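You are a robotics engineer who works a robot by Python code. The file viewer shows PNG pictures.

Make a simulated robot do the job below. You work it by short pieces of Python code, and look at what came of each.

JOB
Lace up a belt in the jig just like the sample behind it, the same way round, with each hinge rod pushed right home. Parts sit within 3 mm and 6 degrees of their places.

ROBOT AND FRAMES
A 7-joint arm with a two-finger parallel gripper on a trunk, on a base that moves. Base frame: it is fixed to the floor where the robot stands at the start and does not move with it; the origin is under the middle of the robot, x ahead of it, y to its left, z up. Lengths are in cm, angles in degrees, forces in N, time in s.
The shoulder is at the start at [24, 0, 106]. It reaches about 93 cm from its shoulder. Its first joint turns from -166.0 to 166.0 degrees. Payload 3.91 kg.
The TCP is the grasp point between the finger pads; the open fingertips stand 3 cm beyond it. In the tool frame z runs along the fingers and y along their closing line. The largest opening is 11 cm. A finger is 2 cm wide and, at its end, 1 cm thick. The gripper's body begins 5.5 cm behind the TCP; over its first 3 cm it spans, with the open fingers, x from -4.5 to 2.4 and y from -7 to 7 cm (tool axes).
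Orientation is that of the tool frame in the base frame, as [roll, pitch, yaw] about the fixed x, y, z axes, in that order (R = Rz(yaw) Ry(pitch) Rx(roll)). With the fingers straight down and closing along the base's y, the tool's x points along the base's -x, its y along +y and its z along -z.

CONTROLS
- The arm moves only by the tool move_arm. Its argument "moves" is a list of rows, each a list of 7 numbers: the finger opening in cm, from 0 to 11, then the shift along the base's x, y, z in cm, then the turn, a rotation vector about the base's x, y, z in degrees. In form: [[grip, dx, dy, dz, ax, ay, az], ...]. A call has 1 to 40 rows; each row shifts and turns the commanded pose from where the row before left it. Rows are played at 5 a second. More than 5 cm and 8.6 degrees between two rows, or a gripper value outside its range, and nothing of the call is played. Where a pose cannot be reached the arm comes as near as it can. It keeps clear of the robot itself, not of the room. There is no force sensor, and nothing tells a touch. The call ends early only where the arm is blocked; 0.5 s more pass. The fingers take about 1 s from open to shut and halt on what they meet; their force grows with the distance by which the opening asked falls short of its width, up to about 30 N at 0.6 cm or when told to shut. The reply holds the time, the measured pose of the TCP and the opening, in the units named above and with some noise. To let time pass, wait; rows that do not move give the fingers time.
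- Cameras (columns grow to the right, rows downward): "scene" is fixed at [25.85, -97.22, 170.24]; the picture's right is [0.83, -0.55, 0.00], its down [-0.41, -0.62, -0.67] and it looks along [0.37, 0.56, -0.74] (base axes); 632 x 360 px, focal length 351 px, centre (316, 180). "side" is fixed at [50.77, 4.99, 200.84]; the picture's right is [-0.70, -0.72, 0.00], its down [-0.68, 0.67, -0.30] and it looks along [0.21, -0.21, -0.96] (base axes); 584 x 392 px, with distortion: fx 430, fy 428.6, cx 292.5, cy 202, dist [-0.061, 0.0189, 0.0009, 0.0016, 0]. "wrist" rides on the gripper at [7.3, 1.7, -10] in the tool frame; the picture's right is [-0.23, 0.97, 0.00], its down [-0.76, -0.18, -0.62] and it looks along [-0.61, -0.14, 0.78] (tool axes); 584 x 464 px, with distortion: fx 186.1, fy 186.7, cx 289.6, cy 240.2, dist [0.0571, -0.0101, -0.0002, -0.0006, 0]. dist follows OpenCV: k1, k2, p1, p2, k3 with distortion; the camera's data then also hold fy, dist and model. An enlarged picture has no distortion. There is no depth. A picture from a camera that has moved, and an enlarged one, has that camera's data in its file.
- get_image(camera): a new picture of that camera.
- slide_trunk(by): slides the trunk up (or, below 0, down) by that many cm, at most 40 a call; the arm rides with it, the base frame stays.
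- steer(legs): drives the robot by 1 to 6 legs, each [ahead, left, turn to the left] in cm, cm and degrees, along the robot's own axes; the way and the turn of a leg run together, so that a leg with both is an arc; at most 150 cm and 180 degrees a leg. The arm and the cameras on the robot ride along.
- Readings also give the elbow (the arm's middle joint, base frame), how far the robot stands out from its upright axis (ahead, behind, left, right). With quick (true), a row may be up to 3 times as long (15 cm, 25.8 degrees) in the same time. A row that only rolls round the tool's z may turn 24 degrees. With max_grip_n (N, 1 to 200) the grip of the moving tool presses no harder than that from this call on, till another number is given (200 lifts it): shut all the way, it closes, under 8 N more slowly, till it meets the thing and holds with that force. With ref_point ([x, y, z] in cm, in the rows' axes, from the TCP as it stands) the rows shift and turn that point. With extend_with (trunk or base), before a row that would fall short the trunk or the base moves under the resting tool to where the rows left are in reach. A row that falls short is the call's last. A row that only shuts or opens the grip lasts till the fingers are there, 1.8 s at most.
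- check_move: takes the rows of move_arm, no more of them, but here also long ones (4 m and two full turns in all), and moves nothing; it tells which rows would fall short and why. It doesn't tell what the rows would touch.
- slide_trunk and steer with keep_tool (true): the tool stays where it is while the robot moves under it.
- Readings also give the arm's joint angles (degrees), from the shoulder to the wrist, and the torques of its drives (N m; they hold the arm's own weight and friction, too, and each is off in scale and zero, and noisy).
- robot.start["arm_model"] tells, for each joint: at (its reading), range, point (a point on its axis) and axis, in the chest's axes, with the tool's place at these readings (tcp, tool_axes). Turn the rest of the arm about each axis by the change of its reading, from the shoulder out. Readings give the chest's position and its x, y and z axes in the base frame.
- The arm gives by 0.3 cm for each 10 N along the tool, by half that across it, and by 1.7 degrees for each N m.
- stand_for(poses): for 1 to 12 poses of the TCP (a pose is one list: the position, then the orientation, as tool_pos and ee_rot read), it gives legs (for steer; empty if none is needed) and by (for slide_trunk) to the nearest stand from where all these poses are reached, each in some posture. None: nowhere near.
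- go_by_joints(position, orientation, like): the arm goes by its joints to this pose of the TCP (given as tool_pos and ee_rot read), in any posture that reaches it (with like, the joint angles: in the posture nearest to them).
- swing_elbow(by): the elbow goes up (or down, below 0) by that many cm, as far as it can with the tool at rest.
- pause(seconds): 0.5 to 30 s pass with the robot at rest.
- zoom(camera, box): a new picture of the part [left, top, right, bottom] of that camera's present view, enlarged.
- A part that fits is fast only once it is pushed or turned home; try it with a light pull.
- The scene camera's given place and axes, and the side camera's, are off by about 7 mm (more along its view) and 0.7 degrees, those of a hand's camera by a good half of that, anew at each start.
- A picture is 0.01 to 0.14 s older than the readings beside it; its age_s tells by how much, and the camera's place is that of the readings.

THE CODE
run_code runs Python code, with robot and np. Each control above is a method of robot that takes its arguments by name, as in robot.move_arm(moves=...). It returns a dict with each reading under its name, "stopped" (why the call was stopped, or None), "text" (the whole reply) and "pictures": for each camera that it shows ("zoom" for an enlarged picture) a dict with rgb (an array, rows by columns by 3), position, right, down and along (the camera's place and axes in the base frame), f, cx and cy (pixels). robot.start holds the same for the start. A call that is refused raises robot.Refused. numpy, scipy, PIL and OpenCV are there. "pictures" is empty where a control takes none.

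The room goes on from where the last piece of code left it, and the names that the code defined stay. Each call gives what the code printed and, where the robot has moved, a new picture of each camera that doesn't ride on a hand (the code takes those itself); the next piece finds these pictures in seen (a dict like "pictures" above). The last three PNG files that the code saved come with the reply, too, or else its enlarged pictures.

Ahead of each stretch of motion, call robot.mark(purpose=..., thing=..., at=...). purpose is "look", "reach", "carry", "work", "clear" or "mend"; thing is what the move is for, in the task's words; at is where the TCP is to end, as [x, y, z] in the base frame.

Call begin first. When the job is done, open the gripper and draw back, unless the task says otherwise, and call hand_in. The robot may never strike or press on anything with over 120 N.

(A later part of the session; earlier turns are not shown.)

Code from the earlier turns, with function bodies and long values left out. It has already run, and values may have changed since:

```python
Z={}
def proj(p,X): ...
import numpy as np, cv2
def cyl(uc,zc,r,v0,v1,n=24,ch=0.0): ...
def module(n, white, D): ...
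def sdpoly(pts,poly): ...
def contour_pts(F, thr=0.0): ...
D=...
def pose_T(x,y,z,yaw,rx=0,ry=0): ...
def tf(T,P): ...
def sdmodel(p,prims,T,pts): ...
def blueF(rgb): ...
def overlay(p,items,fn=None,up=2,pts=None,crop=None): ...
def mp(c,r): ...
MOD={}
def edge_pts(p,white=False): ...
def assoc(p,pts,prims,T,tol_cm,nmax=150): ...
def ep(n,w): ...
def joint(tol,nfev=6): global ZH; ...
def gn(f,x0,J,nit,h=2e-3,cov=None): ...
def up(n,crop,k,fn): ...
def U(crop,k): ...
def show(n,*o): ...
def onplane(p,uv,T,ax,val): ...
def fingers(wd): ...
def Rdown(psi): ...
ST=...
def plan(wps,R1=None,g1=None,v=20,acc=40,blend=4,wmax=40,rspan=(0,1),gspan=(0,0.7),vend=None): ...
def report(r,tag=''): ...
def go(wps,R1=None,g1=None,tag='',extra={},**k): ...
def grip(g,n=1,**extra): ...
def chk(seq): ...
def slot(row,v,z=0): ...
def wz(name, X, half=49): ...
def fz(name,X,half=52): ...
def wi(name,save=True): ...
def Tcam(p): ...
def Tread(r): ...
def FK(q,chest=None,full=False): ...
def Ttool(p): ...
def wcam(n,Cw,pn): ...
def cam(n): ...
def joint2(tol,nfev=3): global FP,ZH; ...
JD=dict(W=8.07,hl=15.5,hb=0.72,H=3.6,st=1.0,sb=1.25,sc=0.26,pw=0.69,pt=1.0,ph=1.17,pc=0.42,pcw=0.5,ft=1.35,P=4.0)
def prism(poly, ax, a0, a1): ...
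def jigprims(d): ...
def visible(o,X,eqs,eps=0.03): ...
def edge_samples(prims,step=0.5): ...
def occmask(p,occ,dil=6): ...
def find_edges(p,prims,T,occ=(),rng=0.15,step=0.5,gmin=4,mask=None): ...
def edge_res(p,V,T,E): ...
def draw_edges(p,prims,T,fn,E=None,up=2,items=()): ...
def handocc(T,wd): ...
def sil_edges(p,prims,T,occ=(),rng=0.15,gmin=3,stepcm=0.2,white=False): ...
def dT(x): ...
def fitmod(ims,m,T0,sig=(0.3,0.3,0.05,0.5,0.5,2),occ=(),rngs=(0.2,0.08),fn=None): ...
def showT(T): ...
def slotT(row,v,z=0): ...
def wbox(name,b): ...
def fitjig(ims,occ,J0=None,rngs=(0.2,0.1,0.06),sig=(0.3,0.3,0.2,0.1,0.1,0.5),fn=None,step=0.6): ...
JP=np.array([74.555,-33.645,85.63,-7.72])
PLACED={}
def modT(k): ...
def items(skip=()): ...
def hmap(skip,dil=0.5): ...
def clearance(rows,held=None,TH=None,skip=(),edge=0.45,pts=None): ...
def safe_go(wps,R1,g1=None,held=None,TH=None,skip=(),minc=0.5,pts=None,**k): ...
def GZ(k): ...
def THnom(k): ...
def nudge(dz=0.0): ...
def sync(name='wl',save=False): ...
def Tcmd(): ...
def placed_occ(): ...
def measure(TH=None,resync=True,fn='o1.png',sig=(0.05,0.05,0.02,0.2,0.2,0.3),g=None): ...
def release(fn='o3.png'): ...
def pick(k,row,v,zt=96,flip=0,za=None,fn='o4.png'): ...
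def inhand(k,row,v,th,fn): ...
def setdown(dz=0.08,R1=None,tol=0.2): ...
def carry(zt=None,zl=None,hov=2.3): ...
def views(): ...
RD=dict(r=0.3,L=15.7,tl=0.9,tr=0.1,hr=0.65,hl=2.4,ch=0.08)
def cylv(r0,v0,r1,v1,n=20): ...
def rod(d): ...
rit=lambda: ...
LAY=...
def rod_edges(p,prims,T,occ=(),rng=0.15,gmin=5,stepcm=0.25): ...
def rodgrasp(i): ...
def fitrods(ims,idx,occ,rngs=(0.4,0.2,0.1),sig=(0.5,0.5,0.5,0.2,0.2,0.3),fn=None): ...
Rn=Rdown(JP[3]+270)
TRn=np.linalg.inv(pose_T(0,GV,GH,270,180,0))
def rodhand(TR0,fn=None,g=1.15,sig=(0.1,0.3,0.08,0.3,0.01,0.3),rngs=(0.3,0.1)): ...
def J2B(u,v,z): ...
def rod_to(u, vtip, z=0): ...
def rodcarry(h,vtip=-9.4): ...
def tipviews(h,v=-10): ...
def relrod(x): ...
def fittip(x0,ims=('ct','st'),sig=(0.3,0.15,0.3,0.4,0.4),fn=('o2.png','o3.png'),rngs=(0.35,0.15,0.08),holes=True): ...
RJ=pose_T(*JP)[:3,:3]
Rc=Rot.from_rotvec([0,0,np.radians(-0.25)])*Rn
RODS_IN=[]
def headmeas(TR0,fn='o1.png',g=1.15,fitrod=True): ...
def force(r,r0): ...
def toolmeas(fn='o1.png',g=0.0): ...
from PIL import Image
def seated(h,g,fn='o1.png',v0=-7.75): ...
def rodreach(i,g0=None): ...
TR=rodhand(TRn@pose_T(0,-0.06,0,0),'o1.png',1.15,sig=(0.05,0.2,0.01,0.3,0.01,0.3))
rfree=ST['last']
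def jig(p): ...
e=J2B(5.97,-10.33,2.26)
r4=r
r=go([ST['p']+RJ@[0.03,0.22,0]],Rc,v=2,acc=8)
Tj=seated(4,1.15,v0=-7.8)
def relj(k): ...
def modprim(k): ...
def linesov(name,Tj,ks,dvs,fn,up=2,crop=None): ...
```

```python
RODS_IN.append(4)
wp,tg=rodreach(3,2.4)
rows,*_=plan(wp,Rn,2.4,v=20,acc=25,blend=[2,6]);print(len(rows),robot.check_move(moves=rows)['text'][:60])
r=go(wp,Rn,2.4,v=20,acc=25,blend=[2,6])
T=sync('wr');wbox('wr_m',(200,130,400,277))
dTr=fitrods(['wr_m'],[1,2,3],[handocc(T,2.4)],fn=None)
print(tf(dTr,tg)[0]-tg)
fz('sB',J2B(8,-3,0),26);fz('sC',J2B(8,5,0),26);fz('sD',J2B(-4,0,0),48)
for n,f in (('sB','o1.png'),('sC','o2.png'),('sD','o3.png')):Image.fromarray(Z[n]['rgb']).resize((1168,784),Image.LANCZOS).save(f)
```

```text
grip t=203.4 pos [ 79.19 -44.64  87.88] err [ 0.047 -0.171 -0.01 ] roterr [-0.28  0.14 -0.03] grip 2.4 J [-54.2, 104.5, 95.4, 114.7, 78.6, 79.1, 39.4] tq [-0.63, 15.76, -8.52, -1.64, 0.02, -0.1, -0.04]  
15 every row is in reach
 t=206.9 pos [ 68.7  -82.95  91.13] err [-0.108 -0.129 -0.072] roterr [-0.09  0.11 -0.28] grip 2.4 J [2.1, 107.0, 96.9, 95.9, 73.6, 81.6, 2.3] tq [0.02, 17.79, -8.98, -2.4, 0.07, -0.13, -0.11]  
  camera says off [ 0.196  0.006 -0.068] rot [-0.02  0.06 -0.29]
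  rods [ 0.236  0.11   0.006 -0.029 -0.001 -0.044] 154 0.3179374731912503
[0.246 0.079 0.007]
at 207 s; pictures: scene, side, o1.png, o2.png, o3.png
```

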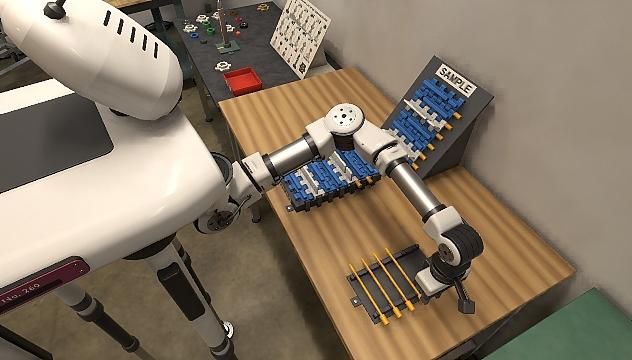

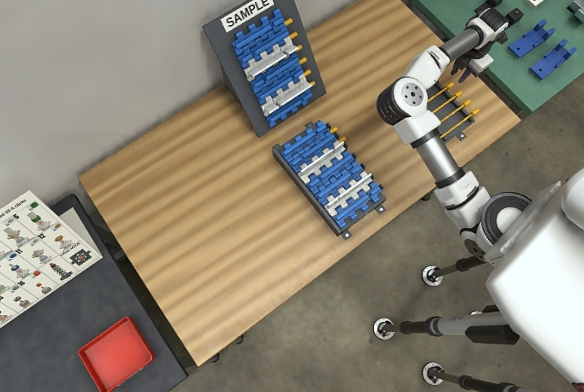

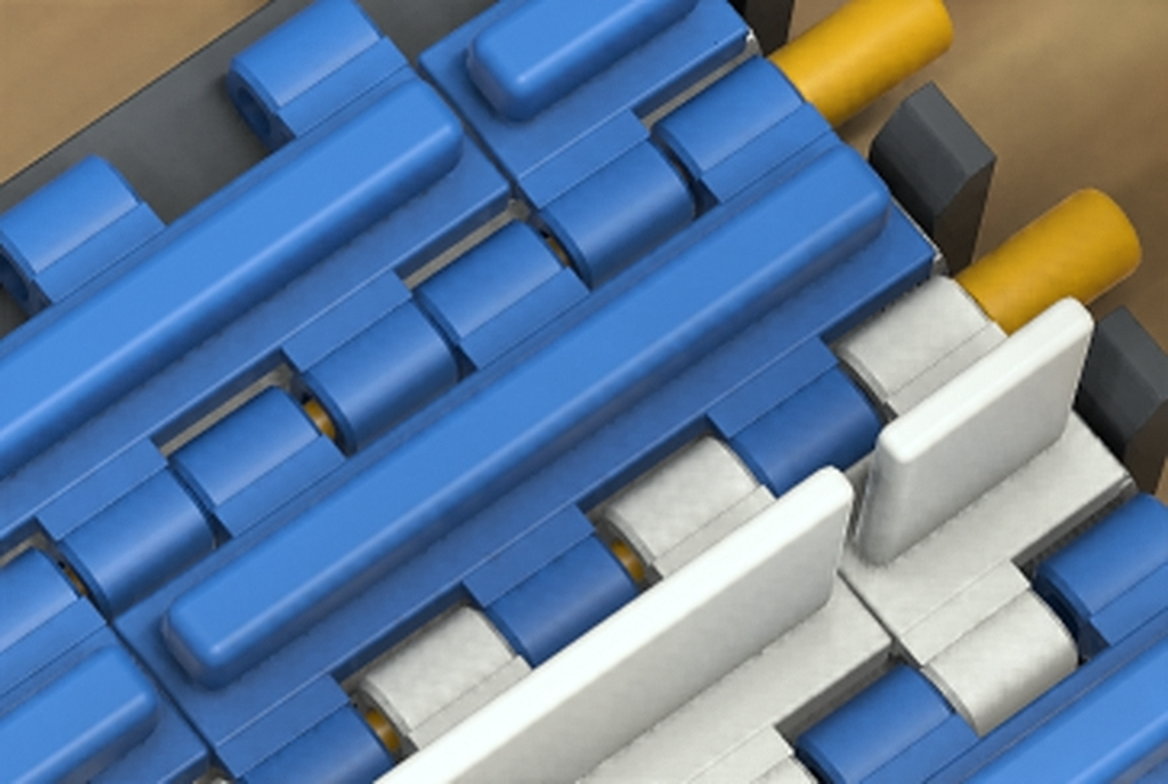

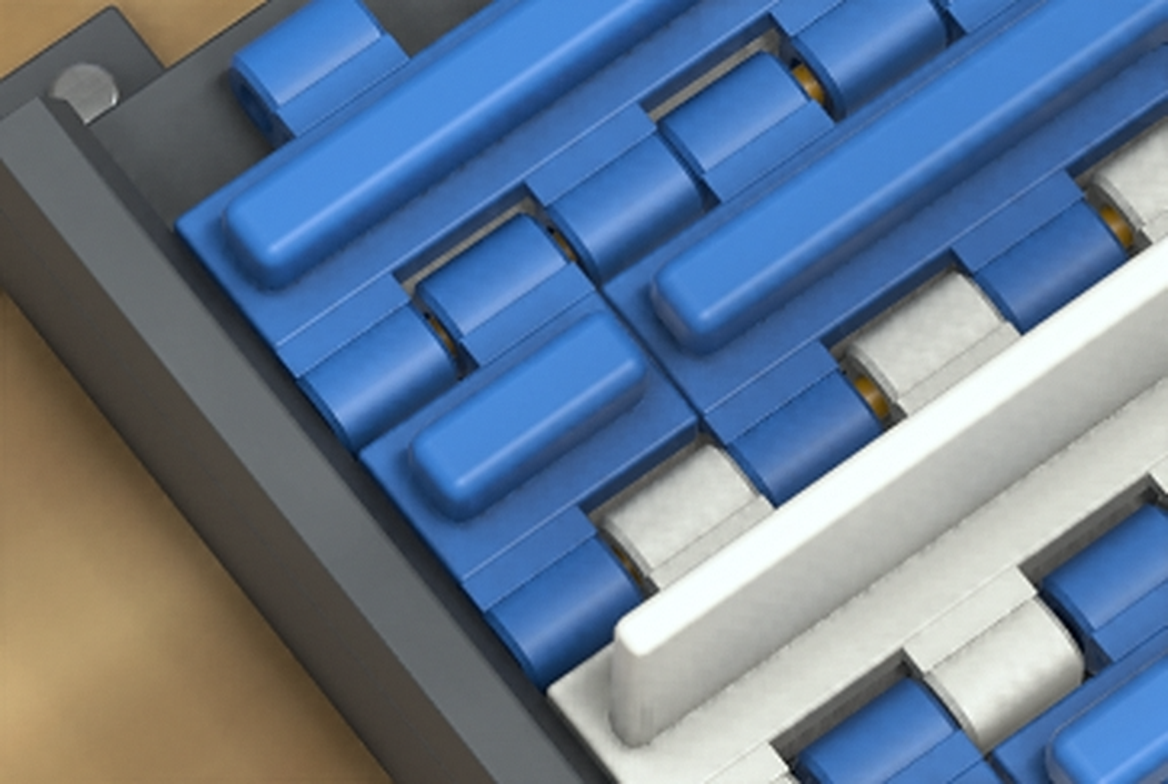

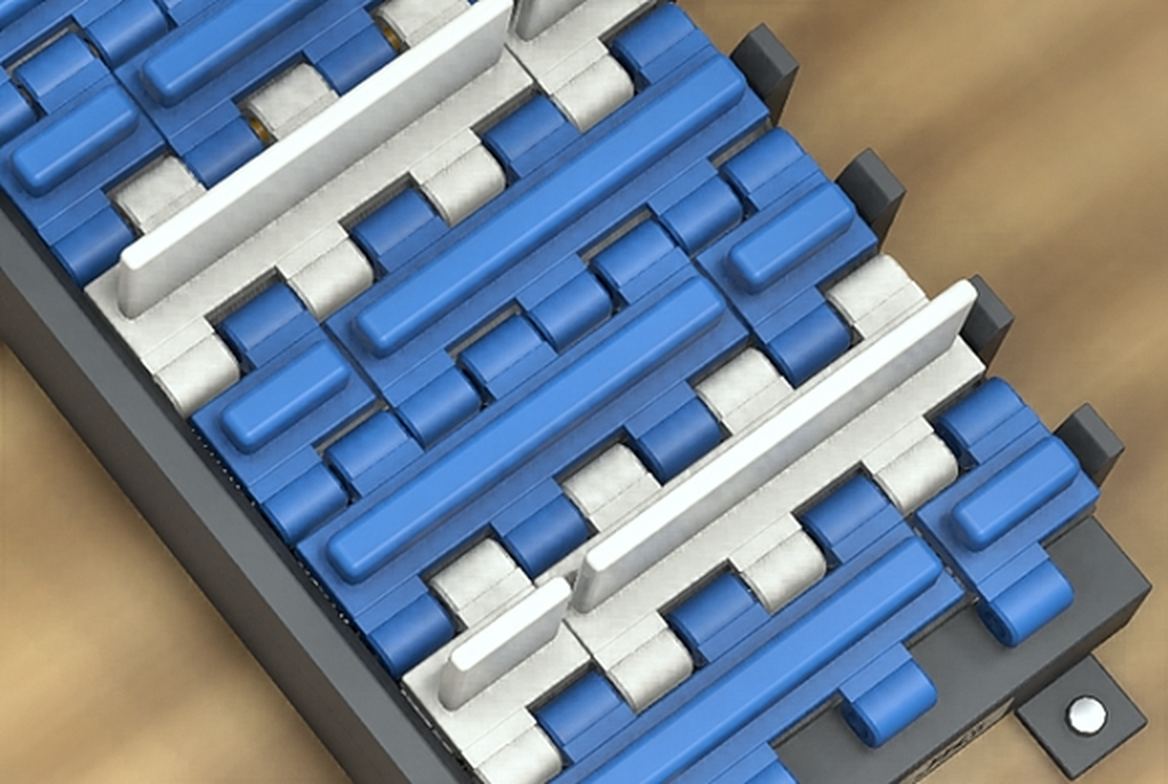

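```python
def sidefit():
    ns=[]
    for i,(u,v) in enumerate([(10,-4),(10,4),(0,-4),(0,4),(-10,-4),(-10,4)]):
        fz('sq%d'%i,J2B(u,v,0),36);ns.append('sq%d'%i)
    occ=placed_occ()+[(rod(RD),pose_T(*JP)@pose_T(-10+4*k,-7.7,0,0)) for k in RODS_IN]
    return ns,fitjig(ns,occ,rngs=(0.3,0.15,0.08),sig=(0.3,0.3,0.05,0.1,0.1,0.5),step=0.4)
ns,Tq=sidefit()
def rect(ns,Tq,z,ur=(-15,15),vr=(-11,9.5),k=55):
    uu,vv=np.meshgrid(np.arange(ur[1],ur[0],-1/k),np.arange(vr[1],vr[0],-1/k),indexing='ij')
    X=tf(Tq,np.c_[uu.ravel(),vv.ravel(),np.full(uu.size,z)]);acc=np.zeros(uu.shape+(3,));w=np.zeros(uu.shape)
    for n in ns:
        p=cam(n);q=proj(p,X).reshape(uu.shape+(2,)).astype(np.float32);H,W=p['rgb'].shape[:2]
        m=((q[...,0]>2)&(q[...,0]<W-3)&(q[...,1]>2)&(q[...,1]<H-3))*1.0
        acc+=cv2.remap(p['rgb'],q[...,0],q[...,1],cv2.INTER_CUBIC)*m[...,None];w+=m
    return (acc/np.maximum(w,1)[...,None]).astype(np.uint8),(lambda u,v:((vr[1]-v)*k,(ur[1]-u)*k))
im,f=rect(ns,Tq,0.62)
def ticks(im,f):
    im=im.copy()
    for row in range(1,8):
        u=(row-4)*4
        for n,w,v in LAY[row]:
            for e in(v-2*n+0.1,v+2*n-0.1):
                for du in(-1.0,0.75):
                    a=f(u+du,e);b=f(u+du+0.25,e);cv2.line(im,(int(round(a[0])),int(round(a[1]))),(int(round(b[0])),int(round(b[1]))),(255,0,0),1)
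    return im
im2=ticks(im,f);Image.fromarray(im2[:825]).save('o1.png');Image.fromarray(im2[825:]).save('o2.png')
for k in PLACED:
    m=MOD[k]
    occ=[(modprim(q),Tq@relj(q)) for q in PLACED if q!=k and MOD[q]['w']]
    try:
        T=fitmod(ns,m,Tq@relj(k),sig=(0.1,0.3,0.01,0.05,0.05,0.3),occ=occ,rngs=(0.25,0.1))
        print(k,relj(k)[:2,3].round(1),showT(np.linalg.inv(Tq@relj(k))@T))
    except Exception as e:print(k,e)
```

```text
jig [-0.107  0.044  0.296  0.043  0.188 -0.017] n 600 med px 0.31
  fit [ 0.026  0.011 -0.     0.008 -0.001  0.391] n 151 med px 0.36
L3 [-12.   2.] [ 0.026  0.011 -0.     0.008 -0.001  0.391]
  fit [ 0.03  -0.088  0.     0.001 -0.001  0.092] n 75 med px 0.47
S1 [-12.  -6.] [ 0.03  -0.088  0.     0.001 -0.001  0.092]
  fit [-0.013  0.066 -0.002  0.012 -0.01   0.146] n 398 med px 0.48
WL1 [-8. -2.] [-0.013  0.066 -0.002  0.012 -0.01   0.146]
  fit [-0.025 -0.085 -0.001 -0.002  0.002  0.038] n 101 med px 0.79
WS1 [-8.  6.] [-0.025 -0.085 -0.001 -0.002  0.002  0.038]
  fit [-0.04  -0.071 -0.004  0.066 -0.     0.129] n 258 med px 0.31
L1 [-4.  2.] [-0.04  -0.071 -0.004  0.066 -0.     0.129]
  fit [-0.019 -0.149 -0.001  0.007  0.004  0.044] n 84 med px 0.47
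S3 [-4.  -5.9] [-0.019 -0.149 -0.001  0.007  0.004  0.044]
  fit [ 0.131 -0.01  -0.002  0.023  0.001  0.327] n 268 med px 0.31
L2 [-0. -2.] [ 0.131 -0.01  -0.002  0.023  0.001  0.327]
  fit [ 0.104 -0.079 -0.001  0.004 -0.001 -0.504] n 100 med px 0.87
S2 [0. 6.] [ 0.104 -0.079 -0.001  0.004 -0.001 -0.504]
  fit [ 0.062 -0.016 -0.01  -0.012 -0.554 -0.509] n 373 med px 1.51
WL2 [4. 2.] [ 0.062 -0.016 -0.01  -0.009 -0.554 -0.509]
  fit [ 0.032  0.174 -0.001  0.001 -0.005  0.021] n 114 med px 0.40
WS2 [ 4. -6.] [ 0.032  0.174 -0.001  0.001 -0.005  0.021]
  fit [-0.028 -0.006  0.001 -0.014 -0.011 -0.152] n 153 med px 0.32
L5 [ 8. -2.] [-0.028 -0.006  0.001 -0.014 -0.011 -0.152]
  fit [ 0.011 -0.048 -0.     0.     0.002  0.451] n 78 med px 0.23
S5 [8. 6.] [ 0.011 -0.048 -0.     0.     0.002  0.451]
  fit [ 0.039  0.076 -0.003  0.023 -0.007 -0.003] n 300 med px 0.38
L4 [12.  2.] [ 0.039  0.076 -0.003  0.023 -0.007 -0.004]
  fit [ 0.007 -0.098 -0.     0.005  0.004  0.117] n 70 med px 0.55
S4 [12.  -5.9] [ 0.007 -0.098 -0.     0.005  0.004  0.117]
at 207 s; pictures: o1.png, o2.png
```

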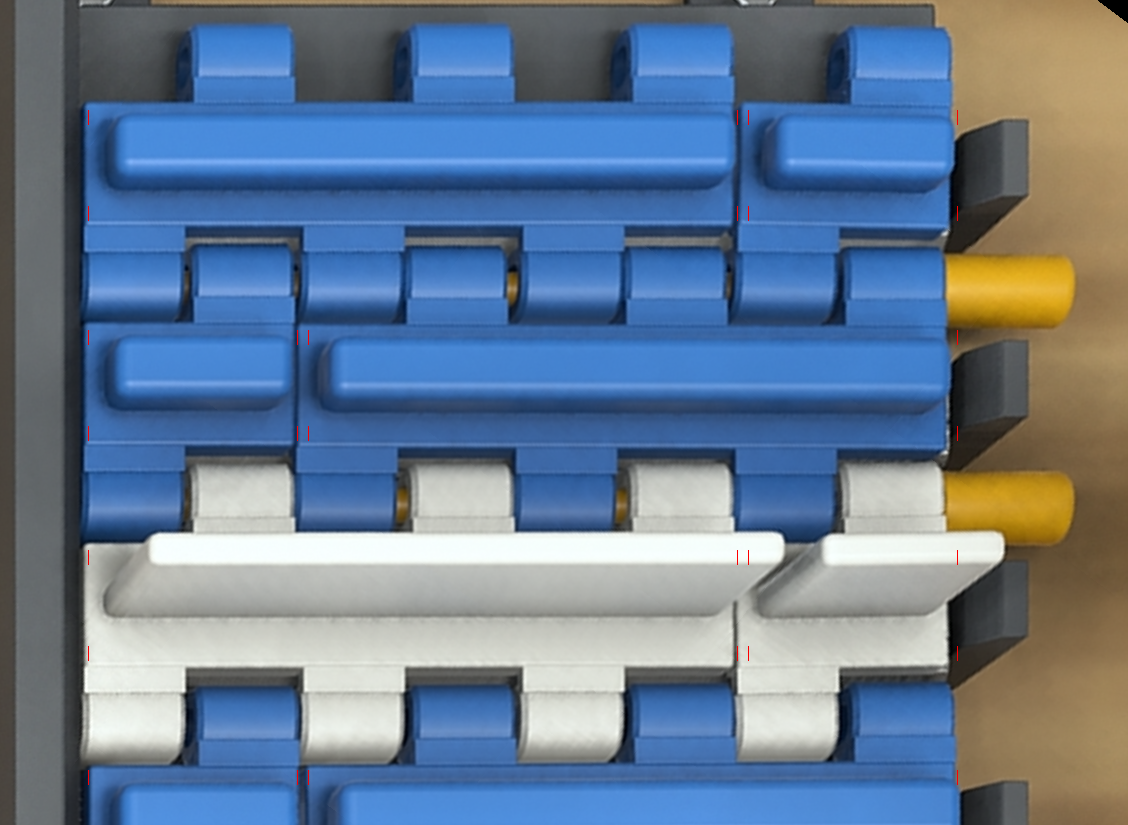

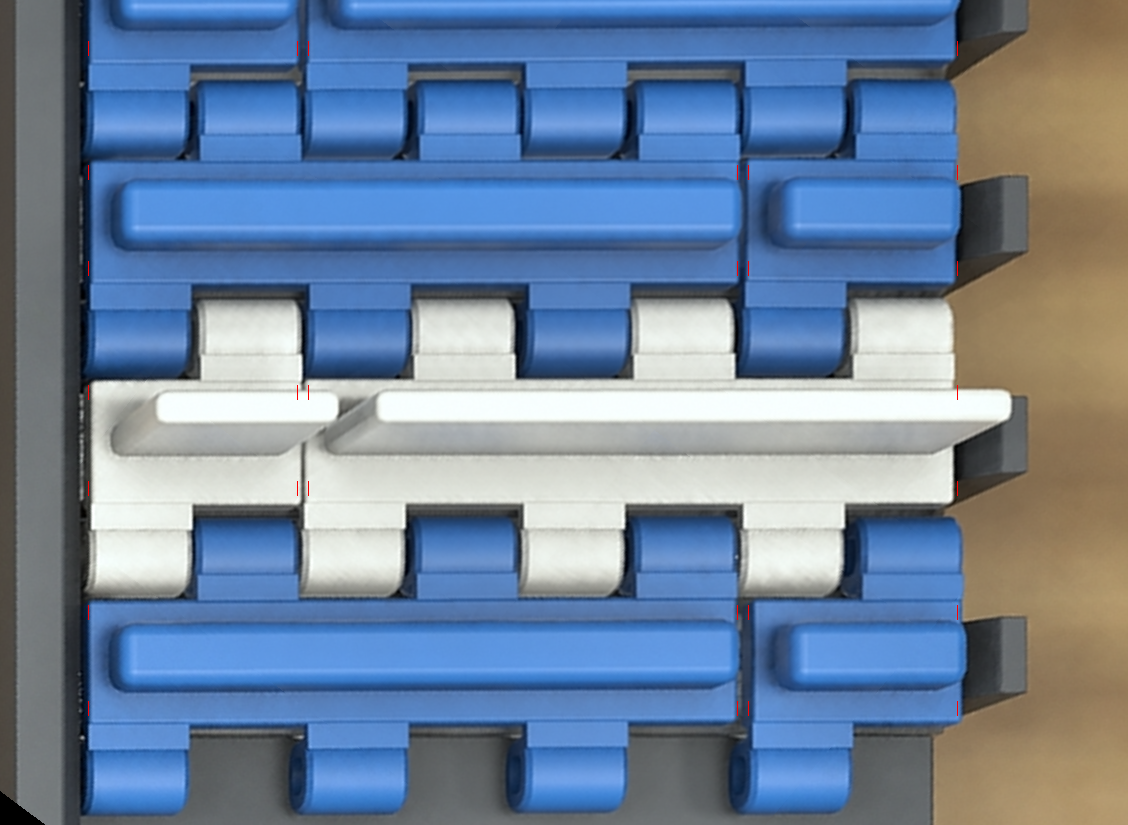

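```python
def rodpick(h,tg):
    global TR
    go([tg],Rn,v=8,acc=15)
    r=grip(0)
    TR=rodhand(TRn@pose_T(0,0.05,0,0),'o1.png',1.15,sig=(0.05,0.2,0.01,0.3,0.01,0.3))
    d=showT(np.linalg.inv(TRn)@TR);assert abs(d[1])<0.4 and abs(d[0])<0.12
    rodcarry(h)
    tipviews(h);u=-10+4*h
    x=fittip([u,-9.4,0,0,0],fn=('o2.png',None))
    print('  across the view',round(0.88*(x[0]-u)+0.476*x[2],3),'cmd',jig(ST['p']))
    return x
x=rodpick(3,tg)
```

```text
t=208.3 pos [ 68.76 -82.89  86.54] err [-0.048 -0.069 -0.162] roterr [-0.09  0.11 -0.28] grip 2.4 J [2.6, 103.7, 100.5, 96.6, 77.2, 78.2, 1.5] tq [-0.52, 18.52, -9.25, -1.81, 0.04, -0.16, -0.13]  
grip t=209.1 pos [ 68.73 -82.92  86.54] err [-0.078 -0.099 -0.162] roterr [-0.1   0.01  0.02] grip 1.08 J [2.6, 103.7, 100.5, 96.6, 77.2, 78.2, 1.1] tq [-0.32, 18.37, -9.1, -2.01, 0.0, -0.07, -0.07]  
  camera says off [ 0.038 -0.03  -0.107] rot [-0.04  0.2   0.07]
  rod in hand [ 0.041  0.162  0.001  0.01  -0.     0.012] 29
 t=212.2 pos [ 73.01 -61.21  87.84] err [ 0.195 -0.141 -0.039] roterr [-0.09  0.11 -0.08] grip 1.08 J [-32.5, 107.0, 96.2, 118.5, 77.5, 76.6, 14.2] tq [0.33, 14.73, -8.45, -2.37, -0.07, 0.02, -0.07]  
  tip [ 2.067 -9.516  0.043 -0.082 -0.447] sd [0.034 0.043 0.066 0.163 0.381] [125, 22]
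  across the view 0.08 cmd [  1.959 -27.409   2.249]
at 212 s; pictures: scene, side, o1.png, o2.png
```

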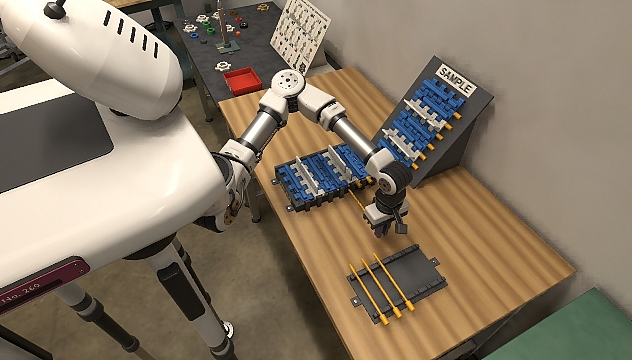

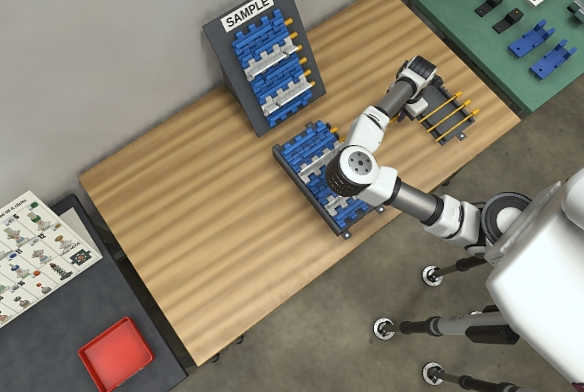

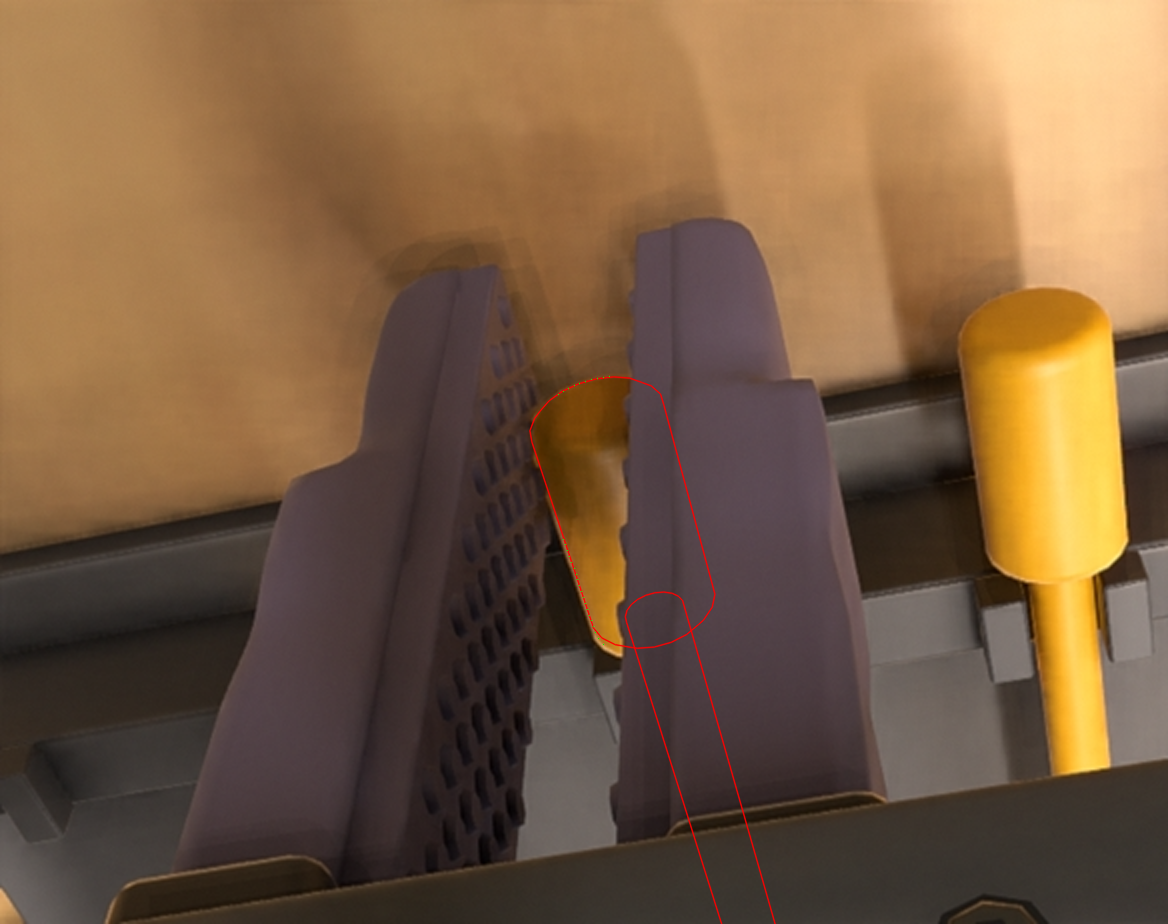

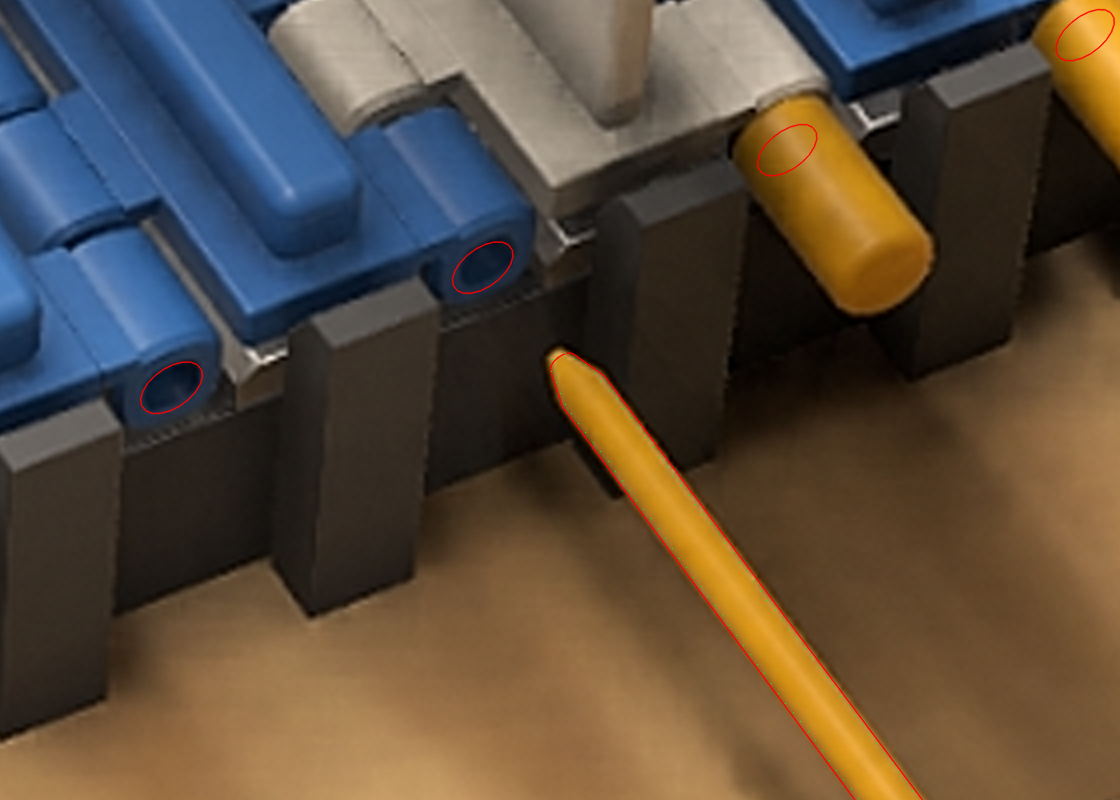

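```python
def rodpush(h,du=0.0,dz=0.0,over=0.0):
    u=-10+4*h;rfree=ST['last'];off=2.45+showT(np.linalg.inv(TRn)@TR)[1]
    e=J2B(u-0.02,-7.60-off+over,2.26)
    robot.mark(purpose='work',thing='hinge rod for rows %d and %d'%(h+1,h+2),at=list(map(float,e)))
    p0=ST['p'].copy()
    r=go([p0+RJ@[du,1.0,dz],p0+RJ@[du,5.0,dz]],Rn,v=4.5,acc=12,blend=0.5)
    F=force(r,rfree);T2=rodhand(TR,None,1.15,sig=(0.05,0.3,0.01,0.3,0.01,0.3))
    slip=(np.linalg.inv(TR)@T2)[1,3]
    assert F[1]<3 and abs(slip)<0.15,('resists',F,slip)
    r=go([e],Rn,v=6,acc=10)
    F=force(r,rfree);T2=rodhand(TR,None,1.15,sig=(0.05,0.3,0.01,0.3,0.01,0.3))
    Tj=seated(h,1.15,fn=None,v0=-7.75)
    wbox('wz1',(240,190,380,290));linesov('wz1',Tj,[k for k in PLACED if relj(k)[1,3]<-1 and abs(relj(k)[0,3]-u)<7],[0,0.3],'o1.png')
    return Tj
Tj=rodpush(3,du=-0.04)
```

```text
t=214.2 pos [ 73.57 -56.2   87.89] err [ 0.123 -0.091  0.011] roterr [-0.09  0.11 -0.08] grip 1.08 J [-40.5, 107.1, 95.7, 121.2, 77.9, 76.4, 19.4] tq [-0.25, 15.17, -8.63, -1.93, 0.02, -0.07, -0.12]  
  push by the arm (u,v,z) N [ 0.3 -0.1  0. ]
  camera says off [ 0.24  -0.111 -0.1  ] rot [-0.06  0.07  0.17]
  rod in hand [ 0.045  0.16   0.001  0.028 -0.     0.002] 29
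 t=217.3 pos [ 75.25 -44.07  87.78] err [ 0.105 -0.04  -0.11 ] roterr [-0.07  0.21  0.12] grip 1.08 J [-58.4, 106.6, 95.1, 122.4, 78.3, 76.9, 35.8] tq [-0.9, 14.37, -7.88, -2.76, 0.32, 0.13, 0.01]  
  push by the arm (u,v,z) N [ 1.1  1.5 -1.7]
  camera says off [ 0.155 -0.078 -0.092] rot [-0.14  0.11  0.08]
  rod in hand [ 0.042  0.167  0.001  0.011 -0.     0.006] 20
  camera says off [ 0.155 -0.078 -0.092] rot [-0.14  0.11  0.08]
  jig [ 0.068 -0.063 -0.023  0.107 -0.09  -0.098] n 319 med px 0.46
  finger front in jig [ 2.087 -9.227 -0.048] | seen tool - cmd (jig axes) [ 0.118  0.015 -0.053]
  shoulder in jig [ 2.116 -7.62   0.002 -0.001  0.     0.002] 18
at 217 s; pictures: scene, side, o1.png
```

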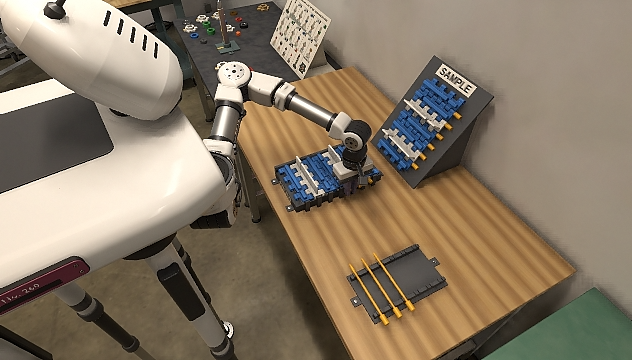

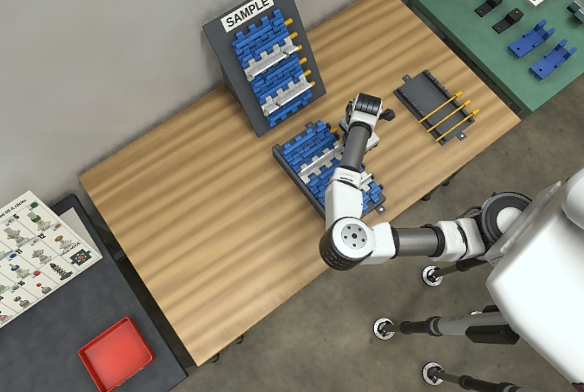

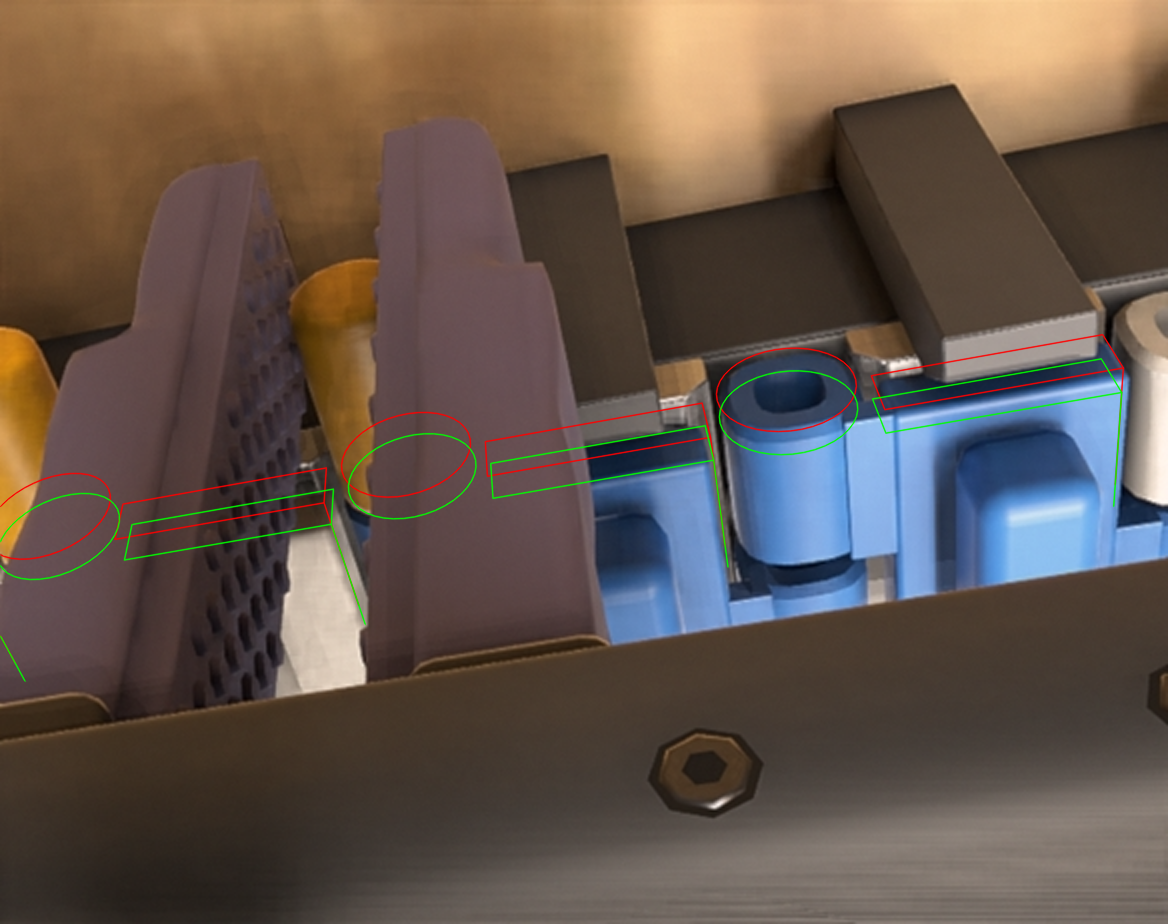

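```python
RODS_IN.append(3)
def nextrod(h):
    global TR
    wp,tg=rodreach(h,2.4)
    wp=wp+[tg];k=dict(v=20,acc=20,blend=[2,6,2.3])
    rows,*_=plan(wp,Rn,2.4,**k);t=robot.check_move(moves=rows)['text'];assert t.startswith('every row is in reach'),t
    go(wp,Rn,2.4,**k)
    ns,Tq=sidefit();im,f=rect(ns,Tq,0.62,k=36);Image.fromarray(im).save('o3.png')
    T=sync('wr');wbox('wr_m',(200,130,400,277))
    dTr=fitrods(['wr_m'],list(range(max(0,h-2),h+1)),[handocc(T,2.4)],fn=None)
    off=RJ.T@(tf(dTr,tg)[0]-T[:3,3]);print('  rod from hand',off);assert np.abs(off).max()<0.4
    grip(0)
    TR=rodhand(TRn@pose_T(0,0.1,0,0),'o1.png',1.15,sig=(0.05,0.2,0.01,0.3,0.01,0.3))
    d=showT(np.linalg.inv(TRn)@TR);assert abs(d[1])<0.4 and abs(d[0])<0.12
    rodcarry(h)
    tipviews(h);u=-10+4*h
    x=fittip([u,-9.4,0,0,0],fn=('o2.png',None))
    print('  across the view',round(0.88*(x[0]-u)+0.476*x[2],3),'cmd',jig(ST['p']))
    return x
x=nextrod(2)
```

```text
grip t=218.4 pos [ 75.27 -44.05  87.78] err [ 0.125 -0.02  -0.11 ] roterr [-0.17  0.22  0.12] grip 2.42 J [-58.4, 106.5, 95.1, 122.4, 78.3, 76.9, 35.8] tq [0.08, 15.05, -8.35, -1.92, -0.03, -0.1, -0.09]  
 t=222.1 pos [ 65.17 -82.34  86.56] err [ 0.122 -0.013 -0.142] roterr [-0.07  0.21  0.12] grip 2.42 J [2.1, 103.6, 99.1, 102.7, 78.3, 78.2, -4.9] tq [-0.23, 17.36, -8.93, -1.73, 0.05, -0.2, -0.14]  
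  jig [-0.107  0.045  0.297  0.042  0.19  -0.017] n 597 med px 0.30
  camera says off [ 0.171  0.029 -0.07 ] rot [-0.16  0.18  0.15]
  rods [ 0.027  0.057  0.022  0.037  0.075 -0.008] 104 0.37660181345552246
  rod from hand [-0.135  0.003  0.091]
grip t=222.6 pos [ 65.13 -82.34  86.54] err [ 0.082 -0.013 -0.162] roterr [-0.16  0.32  0.12] grip 1.11 J [2.1, 103.6, 99.1, 102.8, 78.3, 78.2, -4.9] tq [-0.66, 17.89, -9.31, -2.28, 0.19, -0.11, -0.08]  
  camera says off [ 0.136  0.028 -0.082] rot [-0.16  0.21  0.15]
  rod in hand [ 0.027  0.091  0.001  0.016 -0.     0.001] 29
 t=225.7 pos [ 68.98 -60.52  87.91] err [ 0.106 -0.056  0.031] roterr [-0.17  0.22  0.12] grip 1.1 J [-34.8, 106.6, 94.3, 125.8, 78.6, 76.8, 8.6] tq [0.45, 13.64, -7.91, -2.2, 0.07, -0.09, -0.06]  
  tip [-1.974 -9.444 -0.02   0.005 -0.224] sd [0.029 0.042 0.062 0.137 0.361] [115, 74]
  across the view 0.013 cmd [ -2.027 -27.339   2.249]
at 226 s; pictures: scene, side, o3.png, o1.png, o2.png
```

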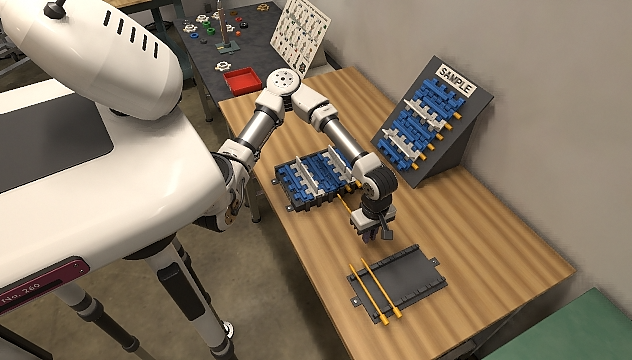

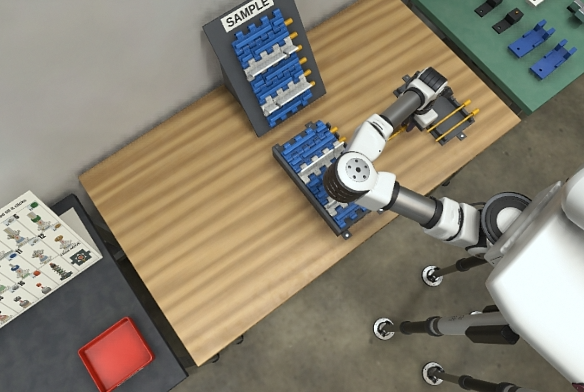

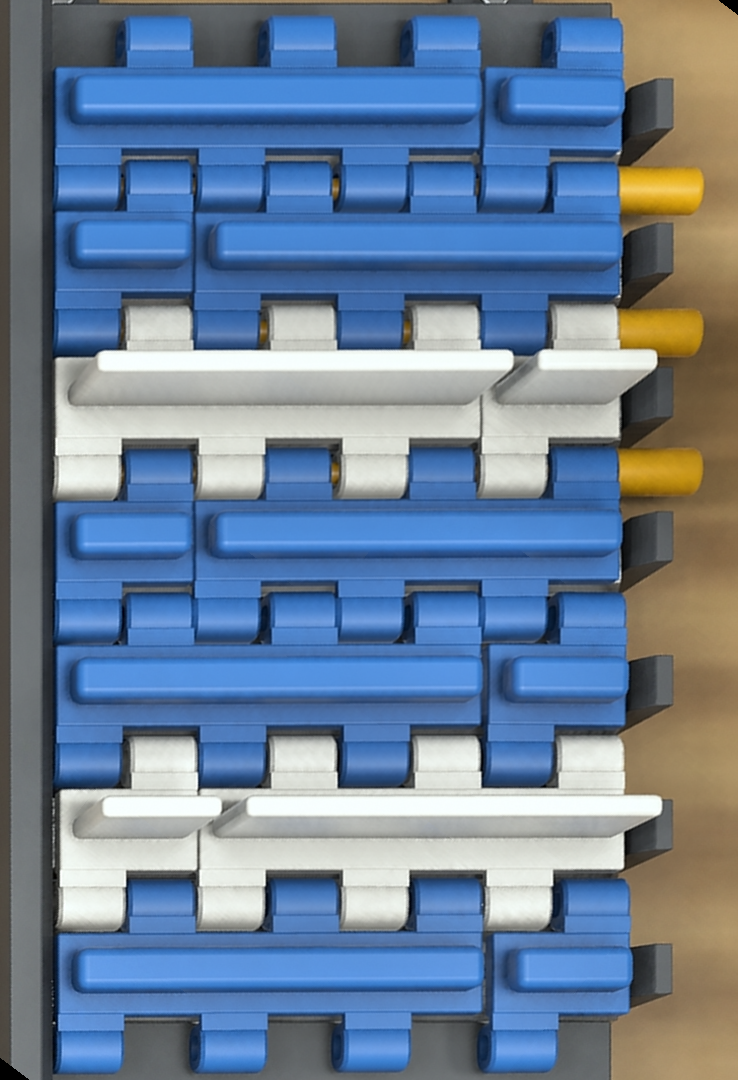

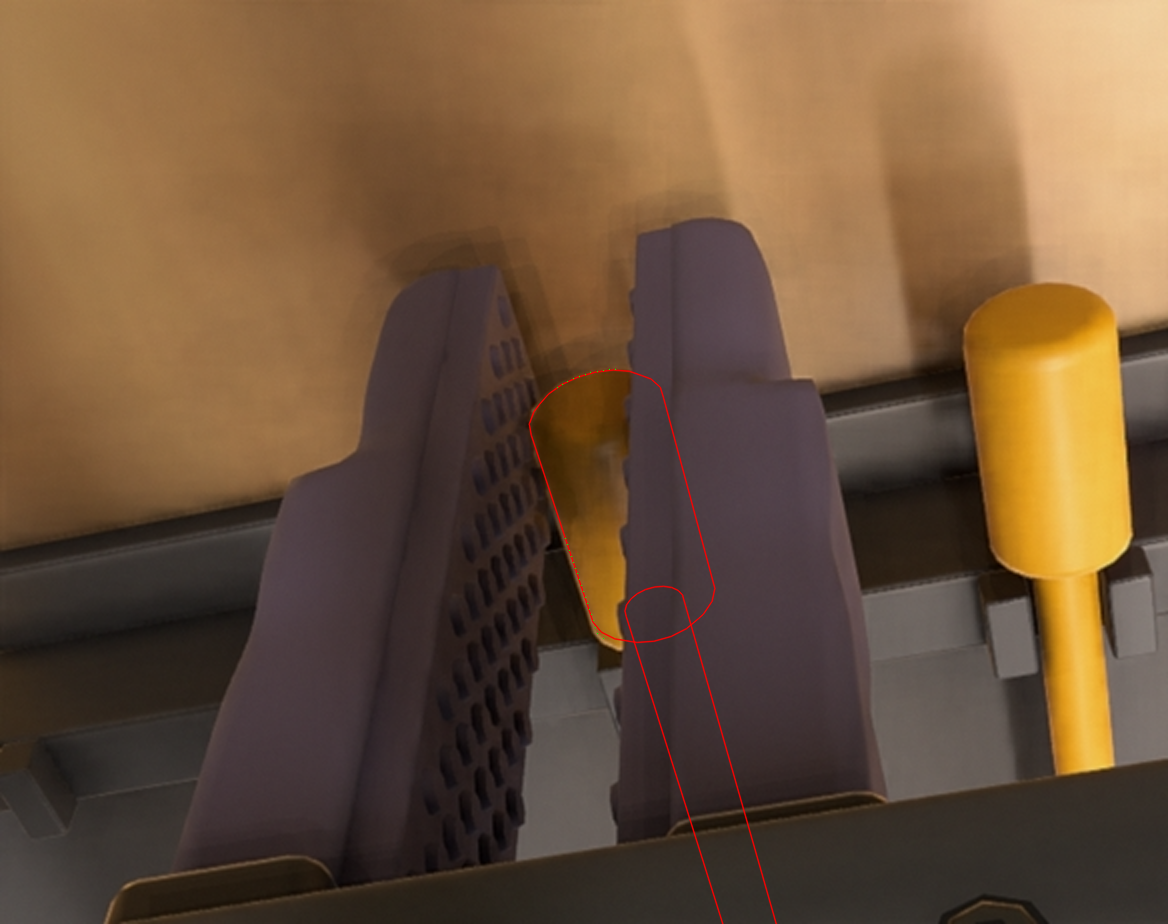

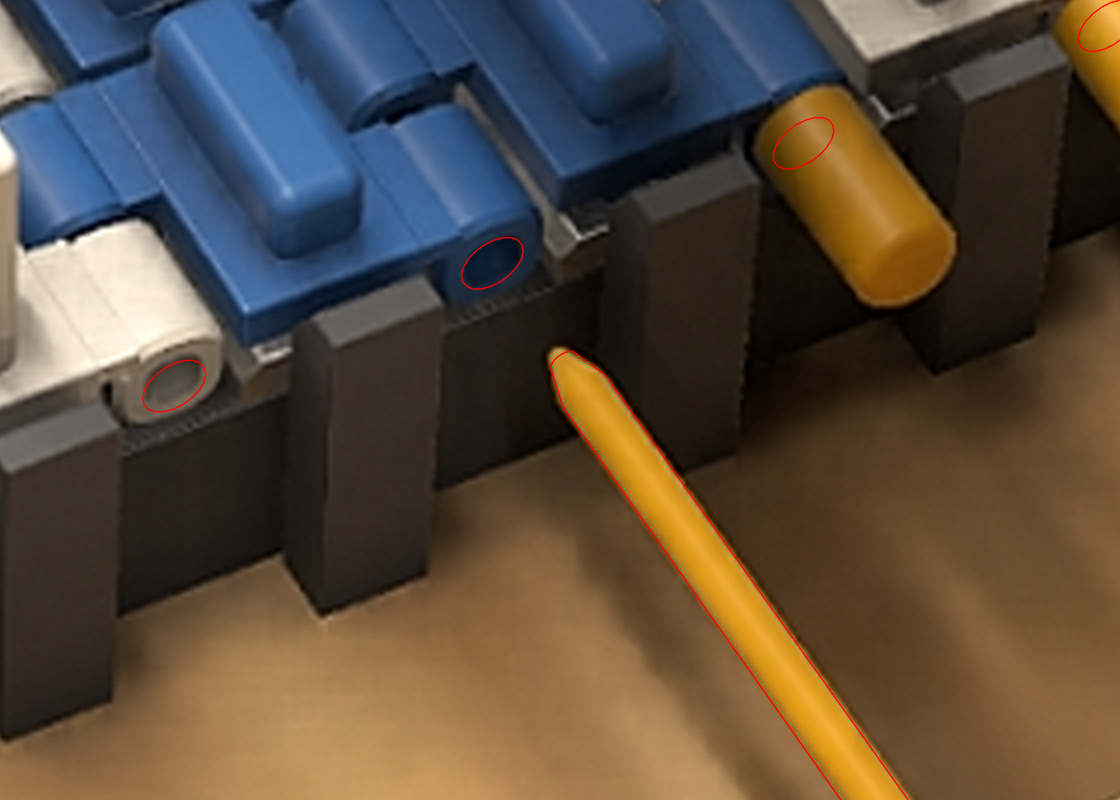

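```python
Tj=rodpush(2,du=0.0)
```

```text
t=227.7 pos [ 69.76 -55.61  87.84] err [ 0.214 -0.101 -0.039] roterr [-0.17  0.22  0.12] grip 1.1 J [-43.5, 106.6, 93.8, 128.4, 78.9, 76.8, 14.6] tq [-0.69, 14.03, -7.75, -1.99, 0.01, -0.05, 0.02]  
  push by the arm (u,v,z) N [-0.3  0.4 -0. ]
  camera says off [ 0.15  -0.062 -0.171] rot [-0.09  0.22  0.04]
  rod in hand [ 0.038  0.088  0.001  0.034  0.    -0.011] 29
 t=230.7 pos [ 71.2  -43.55  87.88] err [ 0.009 -0.127 -0.01 ] roterr [-0.28  0.14  0.12] grip 1.1 J [-63.3, 105.8, 93.1, 130.0, 79.3, 77.4, 32.7] tq [-2.05, 13.8, -7.17, -2.67, 0.36, 0.58, -0.05]  
  push by the arm (u,v,z) N [-0.5  3.5 -0.4]
  camera says off [ 0.154  0.044 -0.174] rot [-0.2   0.21  0.07]
  rod in hand [ 0.032  0.099  0.001  0.027 -0.    -0.007] 19
  camera says off [ 0.154  0.044 -0.174] rot [-0.2   0.21  0.07]
  jig [ 0.128  0.052 -0.107  0.154  0.007 -0.117] n 311 med px 0.40
  finger front in jig [-1.991 -9.163 -0.037] | seen tool - cmd (jig axes) [ 0.039  0.013 -0.041]
  shoulder in jig [-1.973 -7.619  0.001 -0.001  0.     0.002] 16
at 231 s; pictures: scene, side, o1.png
```

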